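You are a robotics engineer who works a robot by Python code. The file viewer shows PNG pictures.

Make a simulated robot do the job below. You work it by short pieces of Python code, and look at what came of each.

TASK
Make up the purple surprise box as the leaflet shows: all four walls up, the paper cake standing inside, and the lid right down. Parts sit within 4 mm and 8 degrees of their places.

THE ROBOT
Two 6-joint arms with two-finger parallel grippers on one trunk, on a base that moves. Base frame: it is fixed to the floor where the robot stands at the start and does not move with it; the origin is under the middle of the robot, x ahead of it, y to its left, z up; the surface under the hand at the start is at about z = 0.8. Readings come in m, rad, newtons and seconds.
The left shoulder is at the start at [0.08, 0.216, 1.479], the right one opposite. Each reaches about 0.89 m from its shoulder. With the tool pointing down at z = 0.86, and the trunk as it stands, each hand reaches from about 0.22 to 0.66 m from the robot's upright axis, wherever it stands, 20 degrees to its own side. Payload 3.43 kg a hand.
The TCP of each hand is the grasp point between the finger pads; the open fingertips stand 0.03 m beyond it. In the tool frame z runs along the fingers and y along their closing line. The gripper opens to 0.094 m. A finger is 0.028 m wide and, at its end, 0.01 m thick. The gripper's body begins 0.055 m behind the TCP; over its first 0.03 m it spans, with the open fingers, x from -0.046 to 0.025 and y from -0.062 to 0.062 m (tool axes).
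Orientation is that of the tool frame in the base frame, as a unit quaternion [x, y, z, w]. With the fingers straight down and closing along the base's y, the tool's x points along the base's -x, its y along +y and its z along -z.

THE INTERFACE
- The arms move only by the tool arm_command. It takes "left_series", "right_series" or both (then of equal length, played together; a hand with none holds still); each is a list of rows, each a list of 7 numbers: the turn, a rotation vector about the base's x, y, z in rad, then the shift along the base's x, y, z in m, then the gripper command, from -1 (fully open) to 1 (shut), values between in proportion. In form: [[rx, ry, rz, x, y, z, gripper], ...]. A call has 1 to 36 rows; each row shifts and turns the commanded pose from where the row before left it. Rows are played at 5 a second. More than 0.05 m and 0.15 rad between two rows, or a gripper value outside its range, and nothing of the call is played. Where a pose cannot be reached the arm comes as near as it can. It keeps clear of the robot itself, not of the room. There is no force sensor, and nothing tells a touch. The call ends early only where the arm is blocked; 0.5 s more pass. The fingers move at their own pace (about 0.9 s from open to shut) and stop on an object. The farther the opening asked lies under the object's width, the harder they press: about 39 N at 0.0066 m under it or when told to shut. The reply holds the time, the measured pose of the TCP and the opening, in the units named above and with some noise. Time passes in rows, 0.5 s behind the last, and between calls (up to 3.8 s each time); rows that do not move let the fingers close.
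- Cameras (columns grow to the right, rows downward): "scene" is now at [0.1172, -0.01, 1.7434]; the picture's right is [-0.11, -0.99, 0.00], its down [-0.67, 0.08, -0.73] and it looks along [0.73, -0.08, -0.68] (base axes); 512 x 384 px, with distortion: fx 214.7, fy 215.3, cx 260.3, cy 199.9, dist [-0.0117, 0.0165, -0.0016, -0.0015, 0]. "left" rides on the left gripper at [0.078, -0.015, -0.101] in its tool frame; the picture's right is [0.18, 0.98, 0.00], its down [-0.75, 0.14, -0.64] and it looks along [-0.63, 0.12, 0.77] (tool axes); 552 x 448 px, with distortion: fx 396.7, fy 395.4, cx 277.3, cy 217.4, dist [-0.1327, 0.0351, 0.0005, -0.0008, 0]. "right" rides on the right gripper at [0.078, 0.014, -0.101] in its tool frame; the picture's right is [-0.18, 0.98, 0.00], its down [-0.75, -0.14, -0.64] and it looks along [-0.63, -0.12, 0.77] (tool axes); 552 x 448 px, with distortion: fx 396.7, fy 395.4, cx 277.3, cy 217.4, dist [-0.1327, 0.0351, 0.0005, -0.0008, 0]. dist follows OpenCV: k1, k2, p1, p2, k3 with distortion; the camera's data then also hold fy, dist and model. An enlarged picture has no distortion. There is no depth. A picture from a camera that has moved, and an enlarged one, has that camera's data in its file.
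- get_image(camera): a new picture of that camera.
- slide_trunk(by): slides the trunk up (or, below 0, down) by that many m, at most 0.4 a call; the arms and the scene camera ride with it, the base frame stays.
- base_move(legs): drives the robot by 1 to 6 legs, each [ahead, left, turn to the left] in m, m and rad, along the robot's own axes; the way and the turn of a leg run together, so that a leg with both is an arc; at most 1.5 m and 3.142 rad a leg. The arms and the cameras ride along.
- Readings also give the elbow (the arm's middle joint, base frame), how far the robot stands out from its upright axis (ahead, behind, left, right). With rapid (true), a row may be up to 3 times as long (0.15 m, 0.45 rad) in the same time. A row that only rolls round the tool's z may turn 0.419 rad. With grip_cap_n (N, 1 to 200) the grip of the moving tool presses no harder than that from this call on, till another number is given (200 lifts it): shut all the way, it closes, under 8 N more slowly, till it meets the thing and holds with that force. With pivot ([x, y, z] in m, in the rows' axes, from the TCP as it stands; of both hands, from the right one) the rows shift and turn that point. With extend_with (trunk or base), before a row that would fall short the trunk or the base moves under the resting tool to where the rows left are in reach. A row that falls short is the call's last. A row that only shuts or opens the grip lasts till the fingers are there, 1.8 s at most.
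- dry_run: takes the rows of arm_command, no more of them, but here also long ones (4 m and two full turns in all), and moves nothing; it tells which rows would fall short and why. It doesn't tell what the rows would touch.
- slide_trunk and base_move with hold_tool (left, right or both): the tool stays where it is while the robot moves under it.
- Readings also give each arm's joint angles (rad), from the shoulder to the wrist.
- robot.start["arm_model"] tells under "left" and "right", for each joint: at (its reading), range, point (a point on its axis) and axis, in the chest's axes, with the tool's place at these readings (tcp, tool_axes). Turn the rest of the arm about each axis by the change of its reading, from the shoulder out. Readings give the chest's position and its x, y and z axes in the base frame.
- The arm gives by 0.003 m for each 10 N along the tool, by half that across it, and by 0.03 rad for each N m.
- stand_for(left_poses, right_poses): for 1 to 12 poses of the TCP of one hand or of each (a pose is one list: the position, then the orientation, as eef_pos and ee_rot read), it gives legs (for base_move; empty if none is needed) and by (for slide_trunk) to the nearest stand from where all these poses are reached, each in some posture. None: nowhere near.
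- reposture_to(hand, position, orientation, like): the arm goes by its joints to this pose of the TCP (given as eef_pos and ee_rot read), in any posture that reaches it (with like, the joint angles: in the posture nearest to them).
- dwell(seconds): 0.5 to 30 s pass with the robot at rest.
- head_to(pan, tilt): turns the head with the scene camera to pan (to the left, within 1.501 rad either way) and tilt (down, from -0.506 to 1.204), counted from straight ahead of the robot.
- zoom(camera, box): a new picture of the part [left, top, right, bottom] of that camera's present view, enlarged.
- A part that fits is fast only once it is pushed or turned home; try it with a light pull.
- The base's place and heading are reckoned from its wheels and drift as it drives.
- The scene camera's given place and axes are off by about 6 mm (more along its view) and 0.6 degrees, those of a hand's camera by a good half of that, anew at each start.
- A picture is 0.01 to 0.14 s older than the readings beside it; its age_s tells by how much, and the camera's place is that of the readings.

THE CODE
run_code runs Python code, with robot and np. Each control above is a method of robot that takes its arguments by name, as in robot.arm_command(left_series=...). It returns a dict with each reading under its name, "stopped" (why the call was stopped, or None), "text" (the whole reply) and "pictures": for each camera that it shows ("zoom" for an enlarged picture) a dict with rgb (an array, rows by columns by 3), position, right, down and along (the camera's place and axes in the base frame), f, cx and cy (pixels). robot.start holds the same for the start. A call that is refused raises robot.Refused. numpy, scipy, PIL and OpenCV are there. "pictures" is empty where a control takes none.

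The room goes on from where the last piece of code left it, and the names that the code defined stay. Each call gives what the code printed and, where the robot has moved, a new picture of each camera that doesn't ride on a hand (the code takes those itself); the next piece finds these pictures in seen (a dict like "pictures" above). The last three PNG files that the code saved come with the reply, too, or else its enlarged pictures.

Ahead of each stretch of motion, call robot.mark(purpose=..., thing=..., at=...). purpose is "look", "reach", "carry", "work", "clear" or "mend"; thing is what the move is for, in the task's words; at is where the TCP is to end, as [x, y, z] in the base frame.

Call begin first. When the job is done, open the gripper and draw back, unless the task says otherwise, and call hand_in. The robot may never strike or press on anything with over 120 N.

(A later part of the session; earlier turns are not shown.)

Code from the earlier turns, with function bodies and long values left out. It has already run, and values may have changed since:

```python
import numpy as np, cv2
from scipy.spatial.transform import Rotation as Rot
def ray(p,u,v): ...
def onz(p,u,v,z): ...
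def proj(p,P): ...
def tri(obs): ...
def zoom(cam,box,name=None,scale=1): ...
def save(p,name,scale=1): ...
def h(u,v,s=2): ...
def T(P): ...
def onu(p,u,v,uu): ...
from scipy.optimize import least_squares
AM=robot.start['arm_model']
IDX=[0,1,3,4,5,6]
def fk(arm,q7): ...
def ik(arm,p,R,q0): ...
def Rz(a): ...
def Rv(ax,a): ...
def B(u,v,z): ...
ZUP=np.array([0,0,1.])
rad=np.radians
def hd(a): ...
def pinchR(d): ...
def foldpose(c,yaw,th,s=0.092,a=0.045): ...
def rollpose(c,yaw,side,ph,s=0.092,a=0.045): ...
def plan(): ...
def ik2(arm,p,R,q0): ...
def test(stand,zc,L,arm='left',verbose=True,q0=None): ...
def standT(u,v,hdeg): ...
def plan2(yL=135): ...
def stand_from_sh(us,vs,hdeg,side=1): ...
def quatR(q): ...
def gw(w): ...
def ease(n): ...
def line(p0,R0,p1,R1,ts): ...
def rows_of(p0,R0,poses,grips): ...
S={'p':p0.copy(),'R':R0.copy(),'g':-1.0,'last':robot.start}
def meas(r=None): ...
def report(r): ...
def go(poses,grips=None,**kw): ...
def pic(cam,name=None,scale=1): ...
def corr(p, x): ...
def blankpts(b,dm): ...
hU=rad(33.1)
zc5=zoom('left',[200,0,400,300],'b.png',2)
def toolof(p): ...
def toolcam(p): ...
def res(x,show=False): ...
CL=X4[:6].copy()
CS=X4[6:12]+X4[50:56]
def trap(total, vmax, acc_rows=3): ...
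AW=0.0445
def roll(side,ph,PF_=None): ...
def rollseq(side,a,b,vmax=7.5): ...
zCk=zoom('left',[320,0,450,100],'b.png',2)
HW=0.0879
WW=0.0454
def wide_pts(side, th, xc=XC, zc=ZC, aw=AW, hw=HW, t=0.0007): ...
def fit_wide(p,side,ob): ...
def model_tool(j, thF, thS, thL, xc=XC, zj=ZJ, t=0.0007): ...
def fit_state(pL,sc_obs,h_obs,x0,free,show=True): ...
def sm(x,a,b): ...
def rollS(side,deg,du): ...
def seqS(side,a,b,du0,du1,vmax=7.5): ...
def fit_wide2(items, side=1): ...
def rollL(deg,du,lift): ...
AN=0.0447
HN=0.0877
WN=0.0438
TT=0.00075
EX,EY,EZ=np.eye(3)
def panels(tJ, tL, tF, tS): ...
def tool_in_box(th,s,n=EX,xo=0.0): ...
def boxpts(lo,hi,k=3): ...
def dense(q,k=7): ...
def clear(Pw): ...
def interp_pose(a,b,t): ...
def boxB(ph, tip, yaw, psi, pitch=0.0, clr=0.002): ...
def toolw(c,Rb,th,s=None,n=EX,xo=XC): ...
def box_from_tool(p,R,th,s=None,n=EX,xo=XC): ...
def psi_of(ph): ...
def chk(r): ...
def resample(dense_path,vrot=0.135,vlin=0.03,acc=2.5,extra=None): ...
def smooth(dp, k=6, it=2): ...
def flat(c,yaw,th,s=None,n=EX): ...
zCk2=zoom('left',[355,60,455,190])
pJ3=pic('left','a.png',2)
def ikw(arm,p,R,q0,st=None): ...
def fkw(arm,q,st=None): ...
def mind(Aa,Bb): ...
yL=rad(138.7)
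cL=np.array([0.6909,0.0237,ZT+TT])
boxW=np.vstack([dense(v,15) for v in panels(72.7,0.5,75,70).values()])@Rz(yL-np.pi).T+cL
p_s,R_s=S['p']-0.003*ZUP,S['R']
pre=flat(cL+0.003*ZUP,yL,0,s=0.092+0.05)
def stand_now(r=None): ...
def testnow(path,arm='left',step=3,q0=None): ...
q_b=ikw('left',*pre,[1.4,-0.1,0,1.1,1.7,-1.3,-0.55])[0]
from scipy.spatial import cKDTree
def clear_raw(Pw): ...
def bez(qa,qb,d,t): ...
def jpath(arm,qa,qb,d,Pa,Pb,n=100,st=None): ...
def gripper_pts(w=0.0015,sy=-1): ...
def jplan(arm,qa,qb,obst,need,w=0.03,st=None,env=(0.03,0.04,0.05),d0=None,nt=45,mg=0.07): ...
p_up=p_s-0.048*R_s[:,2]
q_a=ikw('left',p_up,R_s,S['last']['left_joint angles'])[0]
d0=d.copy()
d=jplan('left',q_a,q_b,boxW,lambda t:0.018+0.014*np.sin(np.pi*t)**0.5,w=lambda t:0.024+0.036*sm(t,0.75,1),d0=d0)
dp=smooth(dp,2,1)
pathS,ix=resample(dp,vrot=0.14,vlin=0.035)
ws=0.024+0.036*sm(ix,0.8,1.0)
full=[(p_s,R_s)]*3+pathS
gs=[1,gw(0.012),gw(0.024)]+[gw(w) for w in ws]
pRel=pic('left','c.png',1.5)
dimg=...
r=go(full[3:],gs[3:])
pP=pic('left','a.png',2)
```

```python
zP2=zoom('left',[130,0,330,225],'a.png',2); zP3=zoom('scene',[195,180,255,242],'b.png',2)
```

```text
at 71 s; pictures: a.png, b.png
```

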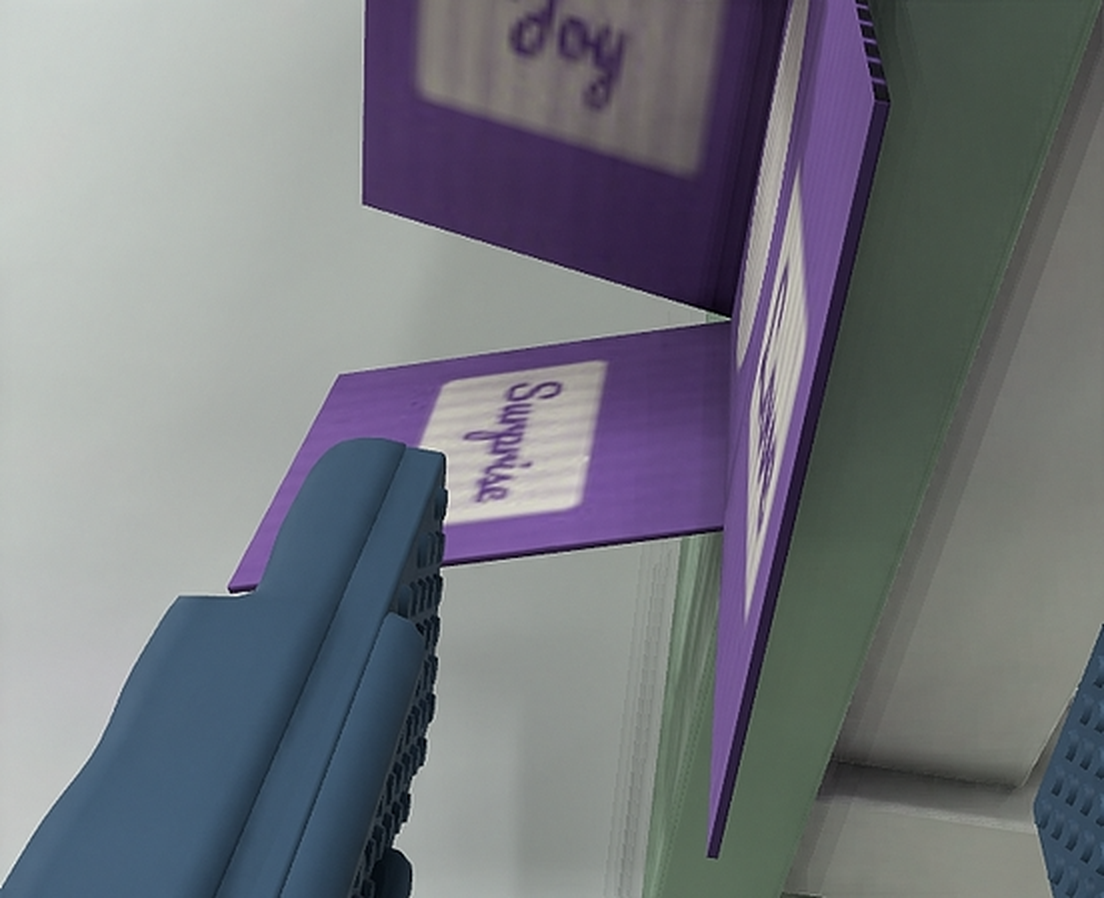

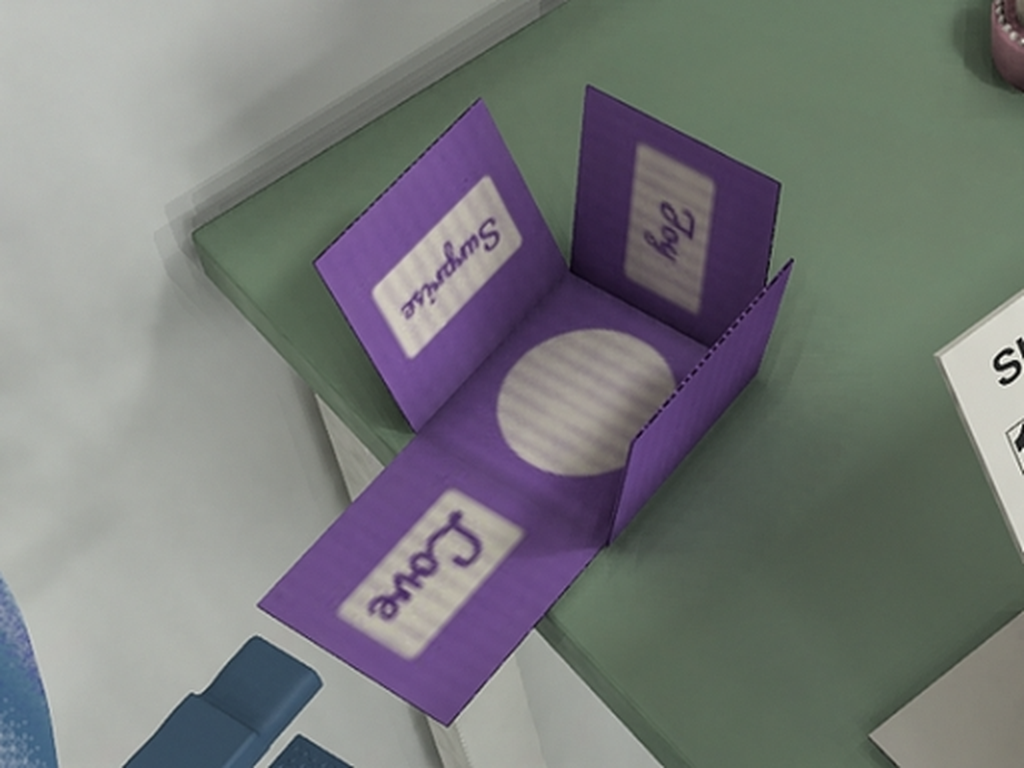

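```python
# box frame from here on: x toward Love, y toward For You, z up
def corners(ang,side=1):
    tL,tJ,tF,tS=ang; P={}
    for nm,n,a,hh,w,th in (('L',EX,AN,HN,WN,tL),('J',-EX,AN,HN,WN,tJ),('F',EY,AW,HW,WW,tF),('S',-EY,AW,HW,WW,tS)):
        t=EY if nm in 'LJ' else EX; e=np.cos(rad(th))*n+np.sin(rad(th))*EZ; inn=-np.sin(rad(th))*n+np.cos(rad(th))*EZ
        for sg,lab in ((1,'F' if nm in 'LJ' else 'L'),(-1,'S' if nm in 'LJ' else 'J')):
            for sd_,sl in ((1,'i'),(-1,'o'),(0,'m')):
                P[nm+lab+sl]=a*n+sg*w*t+hh*e+sd_*TT*inn      # top corner of wall nm, at the end toward lab
                P[nm+lab+sl+'0']=a*n+sg*w*t+sd_*TT*inn       # its foot
    return P
CR=np.zeros(6)
def cal(p):
    return corr(p,{'L':CL,'S':CS,'R':CR}[p['cam']])
def tag(p,c): p['cam']=c; return p
def fit_box(obs_,c0,Rb0,ang0,free_ang=(0,1,2,3),sig_pose=(0.02,0.02,0.002,0.004,0.004,0.2),sig_cam=None,show=True):
    cams=sorted({p['cam'] for p,_,_ in obs_}); sig_cam=sig_cam or {}
    sc={'L':(0.0003,0.001),'S':(0.003,0.002),'R':(0.003,0.006)}; sc.update(sig_cam); nf=len(free_ang)
    def unpack(x):
        ang=np.array(ang0,float); ang[list(free_ang)]=x[6:6+nf]
        return c0+x[:3],Rot.from_rotvec(x[3:6]).as_matrix()@Rb0,ang
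    def f(x):
        c,Rb,ang=unpack(x); P=corners(ang); r=[]; z=x[6+nf:].reshape(-1,6)
        for p,k,a in obs_: r+=list((proj(corr(cal(p),z[cams.index(p['cam'])]),c+Rb@P[k])-h(*a))/0.8)
        for cm,zz in zip(cams,z): r+=list(zz[:3]/sc[cm][0])+list(zz[3:]/sc[cm][1])
        return np.r_[r,x[:6]/np.array(sig_pose)]
    x0=np.r_[np.zeros(6),np.array(ang0,float)[list(free_ang)],np.zeros(6*len(cams))]
    s=least_squares(f,x0,x_scale=np.r_[[0.001]*6,[1]*nf,[0.001]*6*len(cams)]); sd=np.sqrt(np.diag(np.linalg.inv(s.jac.T@s.jac)))
    c,Rb,ang=unpack(s.x)
    if show:
        print('c',c,'sd',sd[:3],'T',T(c),'yaw %.2f'%np.degrees(np.arctan2(Rb[1,0],Rb[0,0])),'tilt',np.degrees([Rb[2,0],Rb[2,1]]).round(2),'ang',ang.round(1),'sd',sd[6:6+nf].round(1),'cost %.1f'%(2*s.cost),'n',2*len(obs_))
        print('res',s.fun[:2*len(obs_)].round(1),'cam',dict(zip(cams,s.x[6+nf:].reshape(-1,6))))
    return c,Rb,ang
tag(zP2,'L'); tag(zP3,'S')
ob=[(zP2,k,a) for k,a in {'LFi':(875,99),'LSi':(707,856),'JSi':(363,204),'SJi':(338,376),'SLi':(228,586)}.items()]+[(zP3,k,a) for k,a in {'LSi':(257,606),'LFi':(449,724),'SLi':(316,263),'SJi':(482,100),'JSi':(587,87),'JFi':(780,185),'FLo':(635,441),'FJo':(794,260),'SLi0':(418,429),'FLo0':(610,545)}.items()]
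cL,RbL,angL=fit_box(ob,cL,Rz(yL),[0.5,72.7,75,70])
pm,Rm=toolof(pP); print('tool',pm,pm-S['p'],np.degrees(Rot.from_matrix(Rm@S['R'].T).as_rotvec()))
Pc=corners(angL)
for k in ('LFm','LSm','LFm0','LSm0'): print(k,Rm.T@(cL+RbL@Pc[k]-pm))
# finger outline at x=+0.014
q=corr(toolcam(zc5),CL)
for a in ((420,400),(403,500),(372,503),(345,700),(322,850),(300,860),(624,430),(628,530),(680,552),(700,700),(750,890)):
    o,d_=ray(q,*h(*a)); print(a,o+d_*(0.013-o[0])/d_[0])
```

```text
c [0.6865 0.0244 0.8001] sd [0.0006 0.0004 0.0005] T [-0.1691 -0.0636  0.8001] yaw 137.75 tilt [0.07 0.07] ang [ 0.1 72.  74.8 71. ] sd [0.3 0.4 0.3 0.2] cost 16.5 n 30
res [ 0.3  0.1 -0.3 -0.4 -0.2  0.4  0.2 -0.4 -0.3  0.3  0.5 -1.3 -0.2  0.4
 -0.1 -0.4  0.1 -0.8 -0.2 -0.8  0.1 -0.2  0.   0.1  0.1 -0.3  0.4  3.
 -0.7  0.5] cam {'L': array([-0.    , -0.    ,  0.    , -0.    , -0.0002,  0.    ]), 'S': array([-0.    , -0.    , -0.003 , -0.0005,  0.    ,  0.    ])}
tool [0.5508 0.1462 0.8025] [ 0.0005 -0.0003 -0.0019] [-0.0386  0.1989  0.1913]
LFm [0.0437 0.002  0.0492]
LSm [-0.0439  0.0019  0.0509]
LFm0 [0.0454 0.0021 0.1369]
LSm0 [-0.0421  0.002   0.1386]
(420, 400) [ 0.013  -0.0118  0.0237]
(403, 500) [ 0.013  -0.0124  0.0024]
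(372, 503) [ 0.013  -0.0154  0.001 ]
(345, 700) [ 0.013  -0.0152 -0.0274]
(322, 850) [ 0.013  -0.0152 -0.0425]
(300, 860) [ 0.013  -0.0166 -0.0436]
(624, 430) [0.013  0.012  0.0248]
(628, 530) [0.013  0.0104 0.0035]
(680, 552) [0.013  0.0155 0.001 ]
(700, 700) [ 0.013   0.0143 -0.0213]
(750, 890) [ 0.013   0.0151 -0.0414]
at 71 s; pictures: none, as the robot has not moved
```

```python
SL=0.0942; ZT=0.8002
def flatL(c,yaw,th,s=None): return toolw(np.array(c),Rz(yaw),th,SL if s is None else s,EX,0.0)
ZH=0.8034-0.0008
for (uu,vv) in ((-0.169,-0.064),(-0.15,-0.06)):
  for dy in (-60,-75,-90,-105,-120,-140):
    P_=flatL(B(uu,vv,ZH),rad(137.75+dy),137.5)
    q,e,mg=ikw('left',*P_,[0.5,0.4,0,1.3,-0.6,-1.7,rad(50+dy)]); _,_,J=fkw('left',q)
    fa=np.array([J[3]+(J[5]-J[3])*t for t in np.linspace(0,1,15)])
    print(uu,dy,np.degrees(q[IDX]).round(),'err %.4f mg %.0f'%(e,np.degrees(mg.min())),clear(gripper_pts()@P_[1].T+P_[0]),'forearm axis',clear(fa))
```

```text
-0.169 -60 [  15.   25.   63.  -46. -101.   13.] err 0.0000 mg 14 [0.037 0.161 0.002] forearm axis [0.205 0.302 0.006]
-0.169 -75 [ 14.  17.  76. -48. -94.  -0.] err 0.0000 mg 21 [0.037 0.165 0.   ] forearm axis [0.205 0.33  0.003]
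-0.169 -90 [ 15.   9.  87. -46. -85. -13.] err 0.0000 mg 30 [0.037 0.168 0.   ] forearm axis [0.205 0.347 0.004]
-0.169 -105 [ 17.   2.  95. -42. -74. -27.] err 0.0000 mg 41 [0.037 0.172 0.   ] forearm axis [0.204 0.353 0.016]
-0.169 -120 [ 22.  -3. 101. -32. -62. -44.] err 0.0000 mg 46 [0.037 0.168 0.   ] forearm axis [0.204 0.347 0.046]
-0.169 -140 [ 32.  -7. 105. -10. -51. -77.] err 0.0000 mg 42 [0.037 0.165 0.053] forearm axis [0.208 0.32  0.106]
-0.15 -60 [ 17.  26.  61. -46. -99.  12.] err 0.0000 mg 16 [0.037 0.142 0.021] forearm axis [0.205 0.283 0.019]
-0.15 -75 [ 17.  18.  75. -48. -92.  -2.] err 0.0000 mg 23 [0.037 0.146 0.   ] forearm axis [0.205 0.311 0.013]
-0.15 -90 [ 18.  10.  85. -46. -83. -15.] err 0.0000 mg 32 [0.037 0.149 0.   ] forearm axis [0.205 0.328 0.017]
-0.15 -105 [ 20.   3.  94. -41. -72. -29.] err 0.0000 mg 43 [0.037 0.153 0.   ] forearm axis [0.204 0.334 0.034]
-0.15 -120 [ 25.  -2. 100. -31. -61. -47.] err 0.0000 mg 47 [0.037 0.149 0.013] forearm axis [0.204 0.328 0.063]
-0.15 -140 [ 35.  -6. 104.  -7. -51. -81.] err 0.0000 mg 43 [0.037 0.146 0.069] forearm axis [0.209 0.301 0.121]
at 71 s; pictures: none, as the robot has not moved
```

```python
zK=tag(zoom('scene',[255,160,315,192],'a.png',2),'S'); save(zCk2,'b.png',2); tag(zCk,'L'); tag(zCk2,'L')
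```

```text
at 71 s; pictures: a.png, b.png
```

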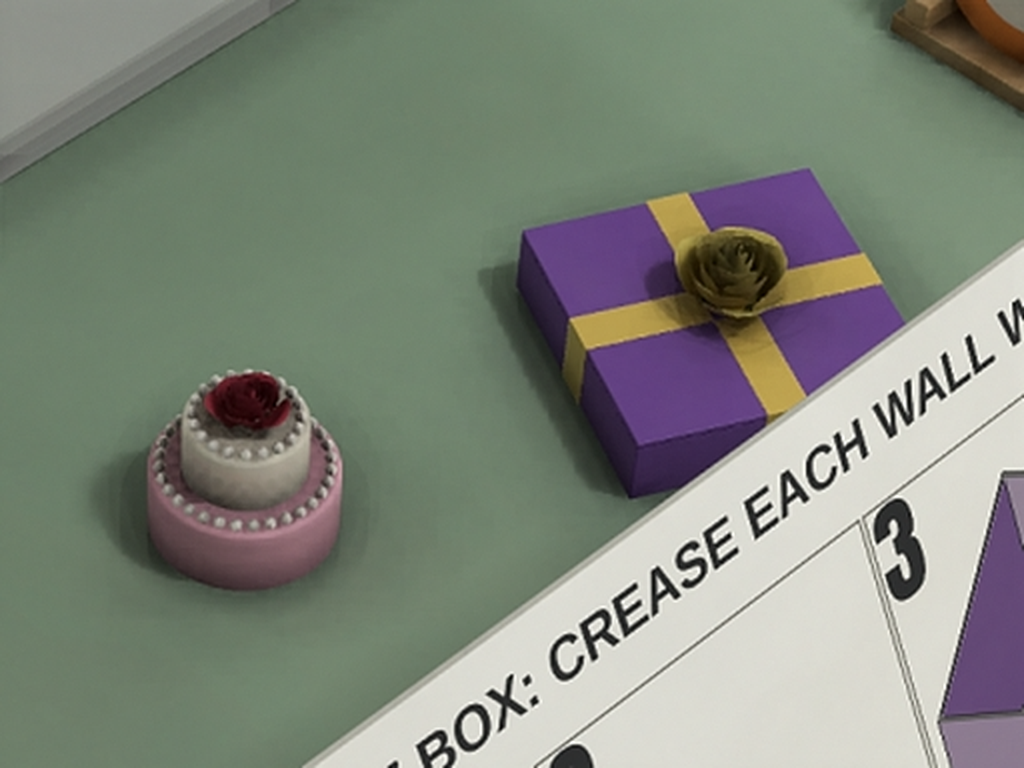

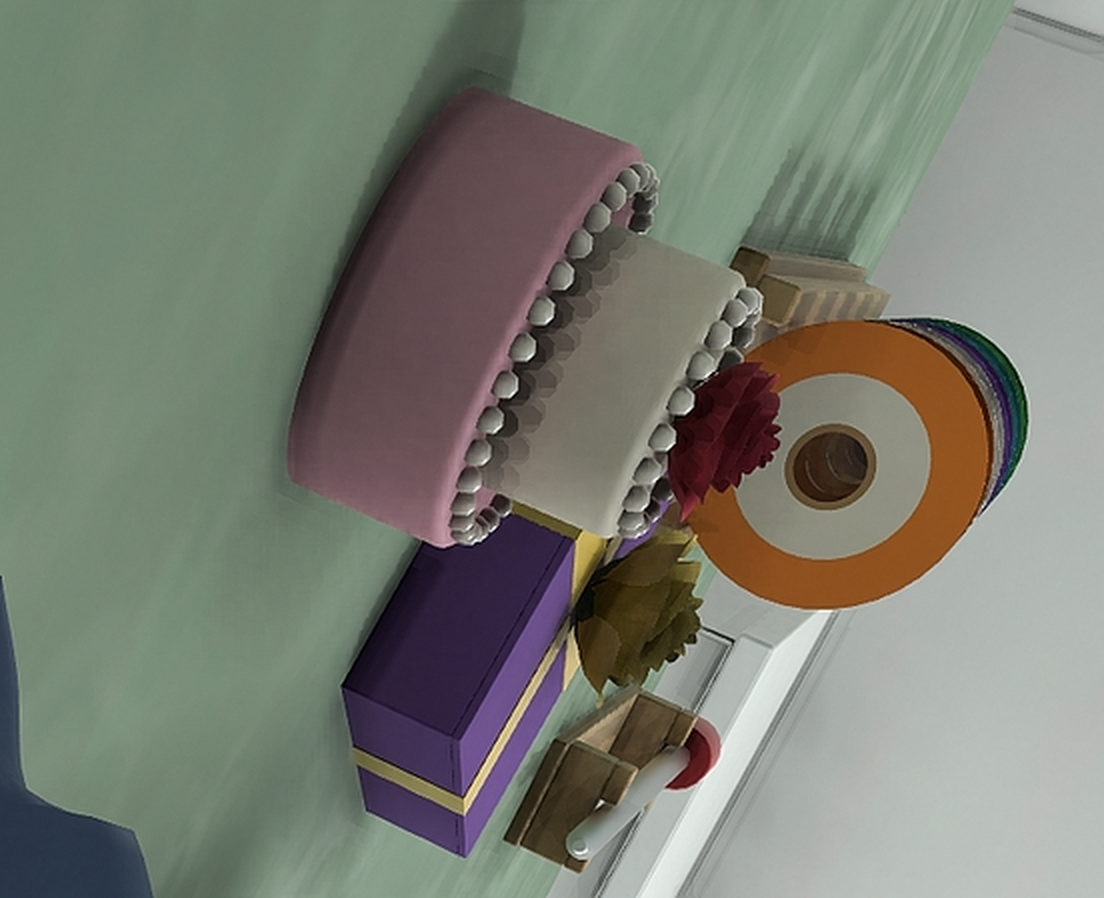

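```python
def lidpts(x):
    cx,cy,yw,a,hh,z0=x; R=Rz(yw); D={}
    for k,(sx,sy) in {'A':(-1,1),'B':(1,1),'C':(1,-1),'D':(-1,-1)}.items():
        D[k+'t']=np.array([cx,cy,z0+hh])+R@np.array([sx*a,sy*a,0]); D[k+'b']=D[k+'t']-hh*ZUP
    return D
ol=[(zK,k,a) for k,a in {'At':(636,447),'Ab':(631,497),'Bt':(523,231),'Bb':(517,286),'Ct':(810,168)}.items()]+[(zCk,k,a) for k,a in {'At':(819,581),'Ab':(741,717),'Dt':(1018,582),'Db':(942,701)}.items()]+[(zCk2,k,a) for k,a in {'At':(459,739),'Ab':(342,686),'Dt':(466,857),'Db':(366,812)}.items()]
def f(x):
    D=lidpts(x[:6]); zz={id(zK):x[6:12],id(zCk):x[12:18],id(zCk2):x[18:24]}
    return np.r_[np.concatenate([(proj(corr(cal(p),zz[id(p)]),D[k])-h(*a))/0.8 for p,k,a in ol]),x[6:]/np.tile([0.001]*3+[0.003]*3,3),(x[5]-0.8002)/0.001]
s=least_squares(f,np.r_[0.88,-0.34,hU+rad(-25),0.0485,0.025,0.8,np.zeros(18)],x_scale=0.001); LID=s.x[:6].copy()
print(LID,np.sqrt(np.diag(np.linalg.inv(s.jac.T@s.jac)))[:6],'yaw rel u',np.degrees(LID[2]-hU),T([*LID[:2],0]),2*s.cost)
def axdist(p,a,c):
    o,d_=ray(cal(p),*h(*a)); dh=d_[:2]/np.linalg.norm(d_[:2]); w=np.array(c[:2])-o[:2]; t=(w@dh)/np.linalg.norm(d_[:2])
    return dh[0]*w[1]-dh[1]*w[0],(o+d_*t)[2]
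lo_=[(zK,(148,495)),(zK,(342,495)),(zCk,(130,480)),(zCk,(498,660)),(zCk2,(550,111)),(zCk2,(370,513))]
up_=[(zK,(182,440)),(zK,(311,440)),(zCk,(268,353)),(zCk,(518,470)),(zCk2,(690,250)),(zCk2,(560,518))]
s=least_squares(lambda x:[abs(axdist(p,a,x)[0])-x[2] for p,a in lo_]+[abs(axdist(p,a,x)[0])-x[3] for p,a in up_],[0.822,-0.185,0.028,0.018]); CAKE=s.x.copy()
print(CAKE,T([*CAKE[:2],0]),s.fun)
for nm,p,a in (('bottom',zCk2,(470,88)),('tier1',zCk2,(640,150)),('tier2',zCk2,(745,277)),('rose',zCk2,(780,420)),('bottom',zCk,(94,580)),('tier1',zCk,(170,403)),('tier2',zCk,(305,285))): print(nm,axdist(p,a,CAKE))
for p,a in ((zCk,(652,326)),(zCk,(835,425)),(zCk,(762,314)),(zCk,(670,425)),(zCk,(780,456)),(zCk2,(703,620)),(zCk2,(600,693)),(zCk2,(690,535)),(zCk2,(580,625)),(zK,(676,262)),(zK,(788,262))): print('rose',a,axdist(p,a,LID))
```

```text
[ 0.8769 -0.3395  0.1314  0.0483  0.0234  0.8007] [0.002  0.0032 0.0029 0.0003 0.0002 0.0008] yaw rel u -25.57285551981081 [-0.2084 -0.4724  0.    ] 12.652272204821282
[ 0.835  -0.1829  0.029   0.019 ] [-0.1579 -0.3183  0.    ] [ 0.0001 -0.0002 -0.0012  0.0013  0.0012 -0.0013  0.0001 -0.0003 -0.0014
  0.0013  0.0013 -0.001 ]
bottom (np.float64(-0.029343105749627535), np.float64(0.8002924664330132))
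tier1 (np.float64(-0.02958877508546759), np.float64(0.825168954155432))
tier2 (np.float64(-0.01964314892337829), np.float64(0.8451220605497026))
rose (np.float64(-0.004722999131214545), np.float64(0.8578260453137206))
bottom (np.float64(-0.026633391484524982), np.float64(0.7990225874394569))
tier1 (np.float64(-0.02709147071086221), np.float64(0.8245028411318382))
tier2 (np.float64(-0.016943741375984395), np.float64(0.8448724270380993))
rose (652, 326) (np.float64(-0.01666674269443058), np.float64(0.8397681614036996))
rose (835, 425) (np.float64(0.019932375063156926), np.float64(0.8387681119187844))
rose (762, 314) (np.float64(-0.0007320421641625052), np.float64(0.848853844355165))
rose (670, 425) (np.float64(-0.0054850247249928485), np.float64(0.8271482616146193))
rose (780, 456) (np.float64(0.014274017081391588), np.float64(0.8306014151631571))
rose (703, 620) (np.float64(-0.0056105516530355615), np.float64(0.8487215397280806))
rose (600, 693) (np.float64(0.014848006768982513), np.float64(0.8379762900534734))
rose (690, 535) (np.float64(-0.019086548871602937), np.float64(0.8389759534159345))
rose (580, 625) (np.float64(0.004569375020081701), np.float64(0.8283016833662379))
rose (676, 262) (np.float64(-0.01636274989062364), np.float64(0.8368742639415436))
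rose (788, 262) (np.float64(0.01672282135434905), np.float64(0.8434412397305182))
at 71 s; pictures: none, as the robot has not moved
```

```python
def tiltR(head,tilt,roll=0.0):
    # tool pointing down, leaning forward by tilt toward heading head; camera on the near side, jaws closing across
    d_=hd(head); z=np.sin(rad(tilt))*d_-np.cos(rad(tilt))*ZUP; y=np.cross(ZUP,d_); R=np.c_[np.cross(y,z),y,z]
    return R@Rz(rad(roll))
def holdpose(c,yaw,pitch=12,ov=0.024,zt=0.042):
    d_=hd(yaw); z=-np.cos(rad(pitch))*d_-np.sin(rad(pitch))*ZUP; y=np.cross(d_,ZUP)
    R=np.c_[np.cross(y,z),y,z]
    if R[2,0]<0: R=R@Rz(np.pi)
    return np.array([c[0],c[1],ZT+zt])+(WW+0.03*np.cos(rad(pitch))-ov)*d_,R
def stF(uc,vc,hdeg,zs): P=B(uc,vc,zs); return P,Rz(hU+rad(hdeg))
def show(arm,name,P_,st,q0):
    q,e,mg=ikw(arm,*P_,q0,st); _,_,J=fkw(arm,q,st)
    fa=np.array([J[3]+(J[5]-J[3])*t for t in np.linspace(0,1,15)]); ctr=np.linalg.norm((fa-st[0])[:,:2],axis=1).min()
    print(name.ljust(10),np.degrees(q[IDX]).round(),'err %.4f mg %.0f'%(e,np.degrees(mg.min())),'elb',T(J[3]).round(2),'wr',T(J[5]).round(2),'grip',clear(gripper_pts(0.03)@P_[1].T+P_[0]),'fa',clear(fa),'ctr %.2f'%ctr)
    return q
def evalF(uc,vc,hdeg,zs,ub,vb,hy,tc=15,tl=28):
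    st=stF(uc,vc,hdeg,zs); c=B(ub,vb,ZT+TT); yaw=hU+rad(hy+180); qd=[0,0.5,0,1.4,0,-1.8,0]
    show('right','hold',holdpose(c,yaw),st,[-0.9,0.2,0,1.4,-1.4,-0.7,-1.5])
    show('left','gather',flatL(c,yaw,96),st,[0,0.3,0,1.7,0,-1.9,1.2]); show('left','gather hi',flatL(c+0.08*ZUP,yaw,70),st,[0,0.3,0,1.7,0,-1.9,1.2])
    ck=np.array([CAKE[0],CAKE[1],0.858]); show('left','cake',(ck,tiltR(hU+rad(-90),tc)),st,qd); show('left','cake put',(c+0.058*ZUP,tiltR(hU+rad(hy),tc)),st,qd); show('left','cake hi',(c+0.16*ZUP,tiltR(hU+rad(hy),tc)),st,qd)
    ld=np.array([LID[0],LID[1],0.855]); show('left','lid',(ld,tiltR(hU+rad(-100),tl)),st,qd); show('left','lid put',(c+0.14*ZUP,tiltR(hU+rad(-100+hy+115.6),tl-7)),st,qd)
evalF(-0.37,0.30,-92,1.30,-0.185,-0.17,-65)
for zs in (1.44,1.5):
  for hy in (-65,-90,-110):
    show('left',f'cr{zs} {hy}',flatL(B(-0.17,-0.065,ZH),hU+rad(hy+180),137.5),stF(-0.37,0.30,-92,zs),[0,0.6,0,0.8,0,-1.9,1.2])
```

```text
hold       [ -62.   -2.   89.  -73.  -36. -102.] err 0.0000 mg 45 elb [-0.56  0.21  0.94] wr [-0.29  0.06  0.88] grip [0.008 0.177 0.036] fa [0.102 0.299 0.127] ctr 0.17
gather     [  -3.    2.  116.    4. -115.  122.] err 0.0609 mg 0 elb [-0.16  0.16  0.94] wr [-0.19 -0.13  1.06] grip [0.062 0.134 0.072] fa [0.189 0.17  0.185] ctr 0.25
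gather hi  [ -17.   -6.  141.  -16. -115.  125.] err 0.0328 mg 0 elb [-0.16  0.21  0.94] wr [-0.24 -0.02  1.13] grip [0.132 0.167 0.044] fa [0.241 0.165 0.16 ] ctr 0.23
cake       [  2.  22.  89.  -0. -96.   0.] err 0.0000 mg 19 elb [-0.16  0.04  0.98] wr [-0.16 -0.27  1.06] grip [0.025 0.104 0.138] fa [0.182 0.165 0.212] ctr 0.33
cake put   [  -7.    1.  118.   -9. -106.   30.] err 0.0000 mg 9 elb [-0.16  0.17  0.94] wr [-0.21 -0.12  1.06] grip [0.026 0.124 0.088] fa [0.192 0.171 0.168] ctr 0.24
cake hi    [  -6.    5.  128.  -10. -115.   28.] err 0.0349 mg 0 elb [-0.17  0.15  0.94] wr [-0.2  -0.11  1.13] grip [0.128 0.124 0.1  ] fa [0.201 0.175 0.182] ctr 0.26
lid        [ -1.  43.  50.   3. -65.  -7.] err 0.0000 mg 48 elb [-0.17 -0.06  1.06] wr [-0.19 -0.38  1.04] grip [0.022 0.141 0.088] fa [0.236 0.181 0.182] ctr 0.41
lid put    [ -11.    5.  126.  -19. -115.   43.] err 0.0128 mg 0 elb [-0.17  0.15  0.94] wr [-0.23 -0.11  1.12] grip [0.108 0.131 0.064] fa [0.201 0.18  0.158] ctr 0.25
cr1.44 -65 [  10.   23.   46.   14. -115.  108.] err 0.0349 mg 0 elb [-0.13  0.04  1.12] wr [-0.1  -0.24  0.97] grip [0.027 0.04  0.131] fa [0.173 0.104 0.254] ctr 0.35
cr1.44 -90 [   0.   27.   39.    1. -115.   92.] err 0.0339 mg 0 elb [-0.16  0.01  1.14] wr [-0.17 -0.26  0.97] grip [0.027 0.132 0.079] fa [0.173 0.171 0.195] ctr 0.35
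cr1.44 -110 [  -7.   26.   42.   -9. -115.   79.] err 0.0346 mg 0 elb [-0.19  0.02  1.13] wr [-0.23 -0.25  0.97] grip [0.027 0.143 0.039] fa [0.173 0.196 0.134] ctr 0.33
cr1.5 -65  [  10.   23.   41.   13. -109.  106.] err 0.0000 mg 6 elb [-0.13  0.04  1.18] wr [-0.1  -0.22  1.  ] grip [0.027 0.04  0.131] fa [0.205 0.104 0.263] ctr 0.35
cr1.5 -90  [   0.   27.   34.    1. -108.   91.] err 0.0000 mg 7 elb [-0.16  0.02  1.19] wr [-0.17 -0.24  1.  ] grip [0.027 0.132 0.079] fa [0.205 0.171 0.2  ] ctr 0.35
cr1.5 -110 [  -7.   25.   37.   -8. -109.   80.] err 0.0000 mg 6 elb [-0.19  0.03  1.19] wr [-0.23 -0.23  1.  ] grip [0.027 0.143 0.039] fa [0.205 0.196 0.139] ctr 0.33
at 71 s; pictures: none, as the robot has not moved
```

```python
def mg_of(arm,P_,st,q0):
    q,e,mg=ikw(arm,*P_,q0,st); return (np.degrees(mg.min()) if e<0.002 else -e*400),q
print('vc  hdg  zs  vb  hy | H(mg,elbow) gather(mg) crease(mg) ')
for vc,hdeg in ((0.30,-90),(0.30,-80),(0.34,-90),(0.34,-80)):
  for zs in (1.40,1.44):
    for vb,hy in ((-0.19,-65),(-0.19,-50),(-0.15,-65),(-0.15,-50)):
        st=stF(-0.38,vc,hdeg,zs); c=B(-0.175,vb,ZT+TT); yaw=hU+rad(hy+180)
        a,qa=mg_of('right',holdpose(c,yaw),st,[-0.9,0.2,0,1.0,-1.4,-0.7,-1.5]); b,qb=mg_of('left',flatL(c,yaw,93),st,[0,0.3,0,1.5,0,-1.9,1.2])
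        cc,_=mg_of('left',flatL(c+0.075*ZUP,yaw,75),st,[0,0.3,0,1.5,0,-1.9,1.2])
        J=fkw('right',qa,st)[2]; fa=np.array([J[3]+(J[5]-J[3])*t for t in np.linspace(0,1,15)]); ctr=np.linalg.norm((fa-st[0])[:,:2],axis=1).min()
        print(vc,hdeg,zs,vb,hy,'| H %.0f elbow %.0f J1 %.0f ctr %.2f | gather %.0f hi %.0f'%(a,np.degrees(qa[3]),np.degrees(qa[0]),ctr,b,cc))
```

```text
vc  hdg  zs  vb  hy | H(mg,elbow) gather(mg) crease(mg) 
0.3 -90 1.4 -0.19 -65 | H 47 elbow 58 J1 -60 ctr 0.18 | gather 5 hi 7
0.3 -90 1.4 -0.19 -50 | H 28 elbow 64 J1 -50 ctr 0.20 | gather 6 hi 4
0.3 -90 1.4 -0.15 -65 | H 41 elbow 62 J1 -66 ctr 0.16 | gather 4 hi 7
0.3 -90 1.4 -0.15 -50 | H 43 elbow 69 J1 -56 ctr 0.19 | gather 5 hi 3
0.3 -90 1.44 -0.19 -65 | H 38 elbow 40 J1 -60 ctr 0.18 | gather 12 hi 14
0.3 -90 1.44 -0.19 -50 | H 10 elbow 49 J1 -50 ctr 0.20 | gather 13 hi 11
0.3 -90 1.44 -0.15 -65 | H 41 elbow 47 J1 -66 ctr 0.16 | gather 12 hi 15
0.3 -90 1.44 -0.15 -50 | H 24 elbow 55 J1 -56 ctr 0.19 | gather 12 hi 11
0.3 -80 1.4 -0.19 -65 | H 53 elbow 65 J1 -54 ctr 0.19 | gather 7 hi 8
0.3 -80 1.4 -0.19 -50 | H 38 elbow 71 J1 -43 ctr 0.21 | gather 8 hi 5
0.3 -80 1.4 -0.15 -65 | H 47 elbow 68 J1 -60 ctr 0.18 | gather 5 hi 7
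0.3 -80 1.4 -0.15 -50 | H 50 elbow 75 J1 -50 ctr 0.20 | gather 6 hi 4
0.3 -80 1.44 -0.19 -65 | H 49 elbow 51 J1 -54 ctr 0.19 | gather 14 hi 15
0.3 -80 1.44 -0.19 -50 | H 20 elbow 57 J1 -43 ctr 0.21 | gather 15 hi 12
0.3 -80 1.44 -0.15 -65 | H 47 elbow 54 J1 -60 ctr 0.18 | gather 13 hi 14
0.3 -80 1.44 -0.15 -50 | H 33 elbow 62 J1 -50 ctr 0.20 | gather 13 hi 11
0.34 -90 1.4 -0.19 -65 | H 50 elbow 52 J1 -55 ctr 0.19 | gather 7 hi 8
0.34 -90 1.4 -0.19 -50 | H 7 elbow 58 J1 -45 ctr 0.21 | gather 8 hi 5
0.34 -90 1.4 -0.15 -65 | H 47 elbow 58 J1 -60 ctr 0.18 | gather 5 hi 7
0.34 -90 1.4 -0.15 -50 | H 28 elbow 64 J1 -50 ctr 0.20 | gather 6 hi 4
0.34 -90 1.44 -0.19 -65 | H 28 elbow 30 J1 -55 ctr 0.19 | gather 14 hi 15
0.34 -90 1.44 -0.19 -50 | H -2 elbow 41 J1 -46 ctr 0.21 | gather 15 hi 12
0.34 -90 1.44 -0.15 -65 | H 38 elbow 40 J1 -60 ctr 0.18 | gather 12 hi 14
0.34 -90 1.44 -0.15 -50 | H 10 elbow 49 J1 -50 ctr 0.20 | gather 13 hi 11
0.34 -80 1.4 -0.19 -65 | H 59 elbow 61 J1 -48 ctr 0.20 | gather 10 hi 9
0.34 -80 1.4 -0.19 -50 | H 20 elbow 66 J1 -38 ctr 0.22 | gather 11 hi 7
0.34 -80 1.4 -0.15 -65 | H 53 elbow 65 J1 -54 ctr 0.19 | gather 7 hi 8
0.34 -80 1.4 -0.15 -50 | H 38 elbow 71 J1 -43 ctr 0.21 | gather 8 hi 5
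0.34 -80 1.44 -0.19 -65 | H 43 elbow 45 J1 -48 ctr 0.20 | gather 17 hi 16
0.34 -80 1.44 -0.19 -50 | H 5 elbow 51 J1 -38 ctr 0.22 | gather 18 hi 14
0.34 -80 1.44 -0.15 -65 | H 49 elbow 51 J1 -54 ctr 0.19 | gather 14 hi 15
0.34 -80 1.44 -0.15 -50 | H 20 elbow 57 J1 -43 ctr 0.21 | gather 15 hi 12
at 71 s; pictures: none, as the robot has not moved
```

```python
for zs in (1.44,1.45,1.46):
  st=stF(-0.38,0.295,-90,zs)
  for vb in (-0.09,-0.11,-0.13):
    show('left',f'{zs} {vb}',flatL(B(-0.195,vb,ZH),hU+rad(-75+180),136),st,[0,0.6,0,0.8,0,-1.9,1.2])
  qH=show('right','hold',holdpose(B(-0.185,-0.17,0),hU+rad(180-65)),st,[-0.9,0.2,0,1.0,-1.4,-0.7,-1.5])
  show('left','gather',flatL(B(-0.185,-0.17,ZH),hU+rad(180-65),94),st,[0,0.3,0,1.7,0,-1.9,1.2])
# dry run in the present stand of the same poses relative to the chest
def rel_dry(qL,qR,n=12,g=(1,-1)):
    out={}
    for arm,qq,gg in (('left',qL,g[0]),('right',qR,g[1])):
        q0=np.array(S['last'][arm+'_joint angles']); p0_=np.array(S['last'][arm+'_eef_pos']); R0_=quatR(S['last'][arm+'_ee_rot']); path=[]
        for qa_,qb_ in zip([q0]+list(qq[:-1]),qq): path+=[fkw(arm,qa_+(qb_-qa_)*t)[:2] for t in np.linspace(0,1,n+1)[1:]]
        out[arm+'_series']=rows_of(p0_,R0_,path,gg)
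    return robot.dry_run(**out)['text']
st=stF(-0.38,0.295,-90,1.45); cF=B(-0.185,-0.17,ZH); yF=hU+rad(115)
qH=ikw('right',*holdpose(cF,yF),[-0.9,0.2,0,1.0,-1.4,-0.7,-1.5],st)[0]
qG0=ikw('left',*flatL(cF+0.08*ZUP,yF,80),[0,0.3,0,1.7,0,-1.9,1.2],st)[0]; qG=ikw('left',*flatL(cF,yF,94),qG0,st)[0]
print(rel_dry([qG0,qG],[qH,qH]))
st2=stF(-0.38,0.295,-90,1.33); qH2=ikw('right',*holdpose(cF,yF),qH,st2)[0]
qC=ikw('left',cF+0.057*ZUP,tiltR(hU+rad(-80),17),[0,0.3,0,1.7,0,-1.9,0],st2)[0]; qC0=ikw('left',cF+0.16*ZUP,tiltR(hU+rad(-80),20),qC,st2)[0]
print(np.degrees([qH2,qC0,qC]).round()); print(rel_dry([qC0,qC],[qH2,qH2],g=(0,-1)))
```

```text
1.44 -0.09 [   2.   27.   42.   11. -115.  104.] err 0.0230 mg 0 elb [-0.16  0.02  1.14] wr [-0.15 -0.27  0.99] grip [0.028 0.102 0.084] fa [0.19  0.159 0.216] ctr 0.36
1.44 -0.11 [   2.   30.   40.   11. -115.  104.] err 0.0118 mg 0 elb [-0.16  0.    1.14] wr [-0.15 -0.28  1.  ] grip [0.028 0.102 0.084] fa [0.2   0.159 0.218] ctr 0.37
1.44 -0.13 [   2.   32.   38.   11. -115.  104.] err 0.0000 mg 0 elb [-0.16 -0.01  1.15] wr [-0.15 -0.29  1.01] grip [0.028 0.102 0.084] fa [0.21  0.159 0.219] ctr 0.38
hold       [ -63.   10.   47. -113.  -40.  -52.] err 0.0000 mg 44 elb [-0.51  0.17  1.09] wr [-0.29  0.06  0.88] grip [0.008 0.177 0.036] fa [0.102 0.299 0.127] ctr 0.17
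gather     [  -5.    1.   99.    2. -104.  120.] err 0.0000 mg 11 elb [-0.17  0.17  1.08] wr [-0.2  -0.15  1.1 ] grip [0.065 0.138 0.069] fa [0.29  0.176 0.186] ctr 0.25
1.45 -0.09 [   2.   26.   44.   11. -115.  104.] err 0.0146 mg 0 elb [-0.16  0.02  1.14] wr [-0.15 -0.26  1.  ] grip [0.028 0.102 0.084] fa [0.197 0.159 0.217] ctr 0.35
1.45 -0.11 [   2.   29.   41.   11. -115.  104.] err 0.0037 mg 0 elb [-0.16  0.01  1.15] wr [-0.15 -0.28  1.01] grip [0.028 0.102 0.084] fa [0.207 0.159 0.219] ctr 0.36
1.45 -0.13 [   2.   34.   33.   10. -111.  103.] err 0.0000 mg 4 elb [-0.16 -0.02  1.17] wr [-0.15 -0.29  1.01] grip [0.028 0.102 0.084] fa [0.21  0.159 0.219] ctr 0.38
hold       [ -63.   11.   42. -116.  -42.  -48.] err 0.0000 mg 40 elb [-0.5   0.17  1.1 ] wr [-0.29  0.06  0.88] grip [0.008 0.177 0.036] fa [0.102 0.299 0.127] ctr 0.17
gather     [  -5.    1.   98.    2. -102.  120.] err 0.0000 mg 13 elb [-0.17  0.17  1.09] wr [-0.2  -0.15  1.1 ] grip [0.065 0.138 0.069] fa [0.295 0.176 0.186] ctr 0.25
1.46 -0.09 [   2.   25.   45.   11. -115.  104.] err 0.0062 mg 0 elb [-0.16  0.03  1.15] wr [-0.15 -0.26  1.  ] grip [0.028 0.102 0.084] fa [0.205 0.159 0.219] ctr 0.35
1.46 -0.11 [   2.   29.   39.   10. -113.  104.] err 0.0000 mg 2 elb [-0.16  0.01  1.16] wr [-0.15 -0.27  1.01] grip [0.028 0.102 0.084] fa [0.21  0.159 0.219] ctr 0.36
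1.46 -0.13 [   2.   37.   25.   10. -107.  102.] err 0.0000 mg 8 elb [-0.16 -0.03  1.19] wr [-0.15 -0.29  1.01] grip [0.028 0.102 0.084] fa [0.21  0.159 0.219] ctr 0.40
hold       [ -63.   14.   36. -120.  -43.  -43.] err 0.0000 mg 34 elb [-0.49  0.16  1.12] wr [-0.29  0.06  0.88] grip [0.008 0.177 0.036] fa [0.102 0.299 0.127] ctr 0.17
gather     [  -5.    1.   96.    2. -101.  120.] err 0.0000 mg 14 elb [-0.17  0.17  1.1 ] wr [-0.2  -0.15  1.1 ] grip [0.065 0.138 0.069] fa [0.3   0.176 0.186] ctr 0.25
right hand would fall short: row 12, 13, 14, 15, 16, 17, 18, 19, 20, 21, 22, 23, 24 (row 12: the arm would meet the robot's body; short by 0.073 m and 0.297 rad; no clear posture reaches the last pose from here; it does with the base 0.0 m ahead and 0.1 to the left; it does with the tool turned by [0.105, 0.157, 0.175] rad about the base axes; with extend_with the robot looks for a place from which the rows are in reach)
[[ -63.   -0.    0.   82.  -81.  -37.  -92.]
 [  -6.    3.    0.  129.   -6. -113.   13.]
 [  -5.   -3.    0.  115.   -4.  -96.   14.]]
right hand would fall short: row 12, 13, 14, 15, 16, 17, 18, 19, 20, 21, 22, 23, 24 (row 12: the arm would meet the robot's body; short by 0.029 m and 0.14 rad; no clear posture reaches the last pose from here; it does with the base 0.0 m ahead and 0.1 to the left; it does with the tool turned by [0.052, -0.017, 0.262] rad about the base axes; with extend_with the robot looks for a place from which the rows are in reach)
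at 71 s; pictures: scene
```

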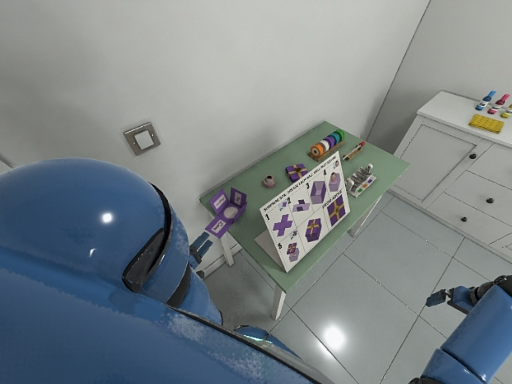

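```python
import re
def probe(arm,qs,pre_n=6):
    q0=np.array(S['last'][arm+'_joint angles']); p0_=np.array(S['last'][arm+'_eef_pos']); R0_=quatR(S['last'][arm+'_ee_rot'])
    path=[fkw(arm,q0+(qs[0]-q0)*t)[:2] for t in np.linspace(0,1,pre_n+1)[1:]]+[fkw(arm,q)[:2] for q in qs[1:]]
    t=robot.dry_run(**{arm+'_series':rows_of(p0_,R0_,path,-1)})['text']
    m=re.search(r'\(row (\d+): ([^;]*);',t)
    return (None,'') if 'every row' in t else (int(m.group(1))-pre_n,m.group(2))
J1s=np.arange(-20,-82,-3.0)
for j2,j4 in ((0,85),(10,75),(20,60),(10,45),(20,40),(30,30),(0,65),(-8,85)):
    qs=[rad(np.array([j1,j2,0,j4,-95,-45,-70])) for j1 in J1s]
    i,why=probe('right',qs)
    if i is None: print(j2,j4,'free'); continue
    J=fk('right',qs[max(i-1,0)])[2]; fa=np.array([J[3]+(J[5]-J[3])*t for t in np.linspace(0,1,15)]); k=np.argmin(np.linalg.norm(fa[:,:2],axis=1))
    print(j2,j4,'last free J1',J1s[max(i-1,0)],i,why,'elbow',J[3].round(3),'wrist',J[5].round(3),'nearest',fa[k].round(3))
```

```text
0 85 last free J1 -59.0 14 the arm would meet the robot's body elbow [ 0.099 -0.184 -0.362] wrist [ 0.26   0.085 -0.427] nearest [ 0.156 -0.088 -0.385]
10 75 last free J1 -56.0 13 the arm would meet the robot's body elbow [ 0.135 -0.133 -0.35 ] wrist [ 0.31   0.126 -0.415] nearest [ 0.16  -0.096 -0.359]
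20 60 last free J1 -56.0 13 the arm would meet the robot's body elbow [ 0.168 -0.084 -0.328] wrist [ 0.34   0.17  -0.419] nearest [ 0.168 -0.084 -0.328]
10 45 last free J1 -56.0 13 the arm would meet the robot's body elbow [ 0.135 -0.133 -0.35 ] wrist [ 0.269  0.065 -0.563] nearest [ 0.154 -0.105 -0.381]
20 40 last free J1 -56.0 13 the arm would meet the robot's body elbow [ 0.168 -0.084 -0.328] wrist [ 0.312  0.129 -0.518] nearest [ 0.168 -0.084 -0.328]
30 30 last free J1 -56.0 13 the arm would meet the robot's body elbow [ 0.199 -0.039 -0.295] wrist [ 0.342  0.174 -0.486] nearest [ 0.199 -0.039 -0.295]
0 65 last free J1 -59.0 14 the arm would meet the robot's body elbow [ 0.099 -0.184 -0.362] wrist [ 0.239  0.049 -0.53 ] nearest [ 0.149 -0.101 -0.422]
-8 85 last free J1 -62.0 15 the arm would meet the robot's body elbow [ 0.073 -0.228 -0.364] wrist [ 0.215  0.038 -0.471] nearest [ 0.154 -0.076 -0.425]
at 71 s; pictures: scene
```

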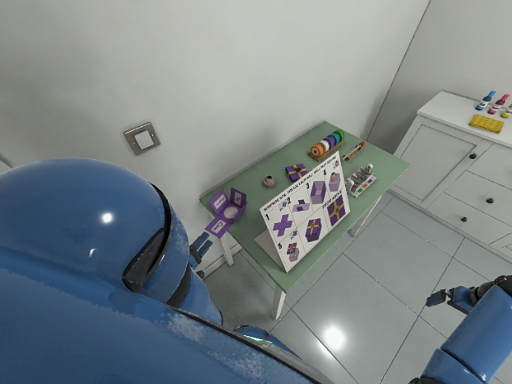

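```python
print('uc vc hdg | ub vb hy | H@1.45 | H@1.32 | grip clearance | gather mg, lid elbow')
for uc,vc,hdeg in ((-0.36,0.295,-90),(-0.36,0.30,-85),(-0.36,0.30,-80),(-0.38,0.30,-82),(-0.38,0.28,-80)):
  for ub,vb,hy in ((-0.185,-0.19,-65),(-0.185,-0.19,-58),(-0.175,-0.19,-55),(-0.20,-0.19,-68)):
    c=B(ub,vb,ZH); yaw=hU+rad(hy+180); HP=holdpose(c,yaw)
    st=stF(uc,vc,hdeg,1.45); st2=stF(uc,vc,hdeg,1.32)
    q1,e1,_=ikw('right',*HP,[-0.9,0.2,0,0.8,-2.0,-0.7,-0.9],st); q2,e2,_=ikw('right',*HP,[-0.9,0.0,0,1.4,-1.4,-0.7,-1.5],st2)
    g,_=mg_of('left',flatL(c,yaw,94),st,[0,0.3,0,1.5,0,-1.9,1.2]); ql,el,_=ikw('left',np.array([LID[0],LID[1],0.858]),tiltR(hU+rad(-97),32),[0,0.6,0,0.8,0,-1.2,0],st2)
    print(uc,vc,hdeg,'|',ub,vb,hy,'|',np.degrees(q1[IDX]).round(),'%.3f'%e1,'|',np.degrees(q2[IDX]).round(),'|',clear(gripper_pts(0.094,1)@HP[1].T+HP[0]),'| %.0f %.0f %.3f'%(g,np.degrees(ql[3]),el))
```

```text
uc vc hdg | ub vb hy | H@1.45 | H@1.32 | grip clearance | gather mg, lid elbow
-0.36 0.295 -90 | -0.185 -0.19 -65 | [ -58.   10.   45. -120.  -38.  -46.] 0.000 | [-58.  -2.  86. -78. -33. -97.] | [0.008 0.148 0.029] | 13 49 0.000
-0.36 0.295 -90 | -0.185 -0.19 -58 | [ -53.    7.   49. -134.  -30.  -37.] 0.000 | [ -53.   -4.   88.  -73.  -22. -104.] | [0.008 0.154 0.013] | 14 49 0.000
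-0.36 0.295 -90 | -0.175 -0.19 -55 | [ -52.    8.   48. -141.  -27.  -32.] 0.000 | [ -52.   -4.   88.  -70.  -18. -107.] | [0.008 0.146 0.017] | 14 49 0.000
-0.36 0.295 -90 | -0.2 -0.19 -68 | [ -59.    9.   46. -116.  -40.  -49.] 0.000 | [-59.  -3.  87. -78. -36. -96.] | [0.008 0.161 0.023] | 13 49 0.000
-0.36 0.3 -85 | -0.185 -0.19 -65 | [ -54.    7.   49. -117.  -38.  -49.] 0.000 | [-54.  -4.  88. -78. -34. -97.] | [0.008 0.148 0.029] | 14 34 0.000
-0.36 0.3 -85 | -0.185 -0.19 -58 | [ -49.    4.   52. -131.  -30.  -40.] 0.000 | [ -49.   -7.   90.  -74.  -23. -103.] | [0.008 0.154 0.013] | 15 34 0.000
-0.36 0.3 -85 | -0.175 -0.19 -55 | [ -48.    5.   51. -138.  -27.  -34.] 0.000 | [ -48.   -6.   90.  -71.  -19. -106.] | [0.008 0.146 0.017] | 15 34 0.000
-0.36 0.3 -85 | -0.2 -0.19 -68 | [ -55.    6.   50. -113.  -41.  -51.] 0.000 | [-55.  -5.  89. -78. -38. -95.] | [0.008 0.161 0.023] | 14 34 0.000
-0.36 0.3 -80 | -0.185 -0.19 -65 | [ -51.    4.   53. -114.  -39.  -51.] 0.000 | [-51.  -7.  91. -78. -36. -96.] | [0.008 0.148 0.029] | 15 12 0.005
-0.36 0.3 -80 | -0.185 -0.19 -58 | [ -46.    1.   56. -128.  -30.  -43.] 0.000 | [ -46.   -9.   93.  -75.  -25. -101.] | [0.008 0.154 0.013] | 16 12 0.005
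-0.36 0.3 -80 | -0.175 -0.19 -55 | [ -45.    1.   55. -134.  -28.  -38.] 0.000 | [ -45.   -9.   93.  -72.  -20. -104.] | [0.008 0.146 0.017] | 16 12 0.005
-0.36 0.3 -80 | -0.2 -0.19 -68 | [ -52.    3.   54. -111.  -42.  -53.] 0.000 | [-52.  -8.  91. -79. -40. -95.] | [0.008 0.161 0.023] | 16 12 0.005
-0.38 0.3 -82 | -0.185 -0.19 -65 | [ -54.    8.   47. -115.  -41.  -49.] 0.000 | [-54.  -3.  87. -78. -37. -95.] | [0.008 0.148 0.029] | 15 23 0.000
-0.38 0.3 -82 | -0.185 -0.19 -58 | [ -50.    5.   51. -127.  -32.  -43.] 0.000 | [ -50.   -6.   89.  -75.  -26. -101.] | [0.008 0.154 0.013] | 15 23 0.000
-0.38 0.3 -82 | -0.175 -0.19 -55 | [ -48.    6.   50. -134.  -29.  -38.] 0.000 | [ -48.   -5.   89.  -73.  -22. -104.] | [0.008 0.146 0.017] | 15 23 0.000
-0.38 0.3 -82 | -0.2 -0.19 -68 | [ -55.    7.   48. -111.  -43.  -52.] 0.000 | [-55.  -4.  88. -79. -41. -94.] | [0.008 0.161 0.023] | 15 23 0.000
-0.38 0.28 -80 | -0.185 -0.19 -65 | [ -56.    5.   51. -110.  -43.  -53.] 0.000 | [-56.  -5.  89. -79. -41. -94.] | [0.008 0.148 0.029] | 14 36 0.000
-0.38 0.28 -80 | -0.185 -0.19 -58 | [ -52.    2.   55. -121.  -34.  -47.] 0.000 | [-52.  -8.  92. -77. -30. -98.] | [0.008 0.154 0.013] | 15 36 0.000
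-0.38 0.28 -80 | -0.175 -0.19 -55 | [ -50.    3.   54. -127.  -31.  -43.] 0.000 | [ -50.   -8.   92.  -75.  -26. -101.] | [0.008 0.146 0.017] | 15 36 0.000
-0.38 0.28 -80 | -0.2 -0.19 -68 | [ -57.    5.   52. -107.  -46.  -54.] 0.000 | [-57.  -6.  90. -79. -45. -93.] | [0.008 0.161 0.023] | 14 36 0.000
at 71 s; pictures: none, as the robot has not moved
```

```python
yL=np.arctan2(RbL[1,0],RbL[0,0]); cP=np.r_[cL[:2],0.8034]
pp,Rp=flatL(cP,yL,0)
robot.mark(purpose='reach',thing='purple surprise box (fourth wall)',at=pp.tolist())
path=line(S['p'],S['R'],pp,Rp,ease(6))
r=go(path+[(pp,Rp)],[gw(w) for w in (0.05,0.04,0.03,0.022,0.018,0.016)]+[1.0]); chk(r)
pQ=tag(pic('left','a.png',1.5),'L'); zQ=tag(zoom('left',[100,0,340,240],'b.png',2),'L'); zQs=tag(zoom('scene',[195,180,255,242],'c.png',2),'S')
```

```text
t 73.6 stopped None p [0.5838 0.1158 0.8047] dp mm [ 0.1 -2.   1.3] dR deg [0.16 0.25 0.13] w 0.0003 q [ 79.  -3.   0.  63.  97. -79. -31.] chest [-0.0, -0.0008, 1.3608]
at 74 s; pictures: scene, a.png, b.png, c.png
```

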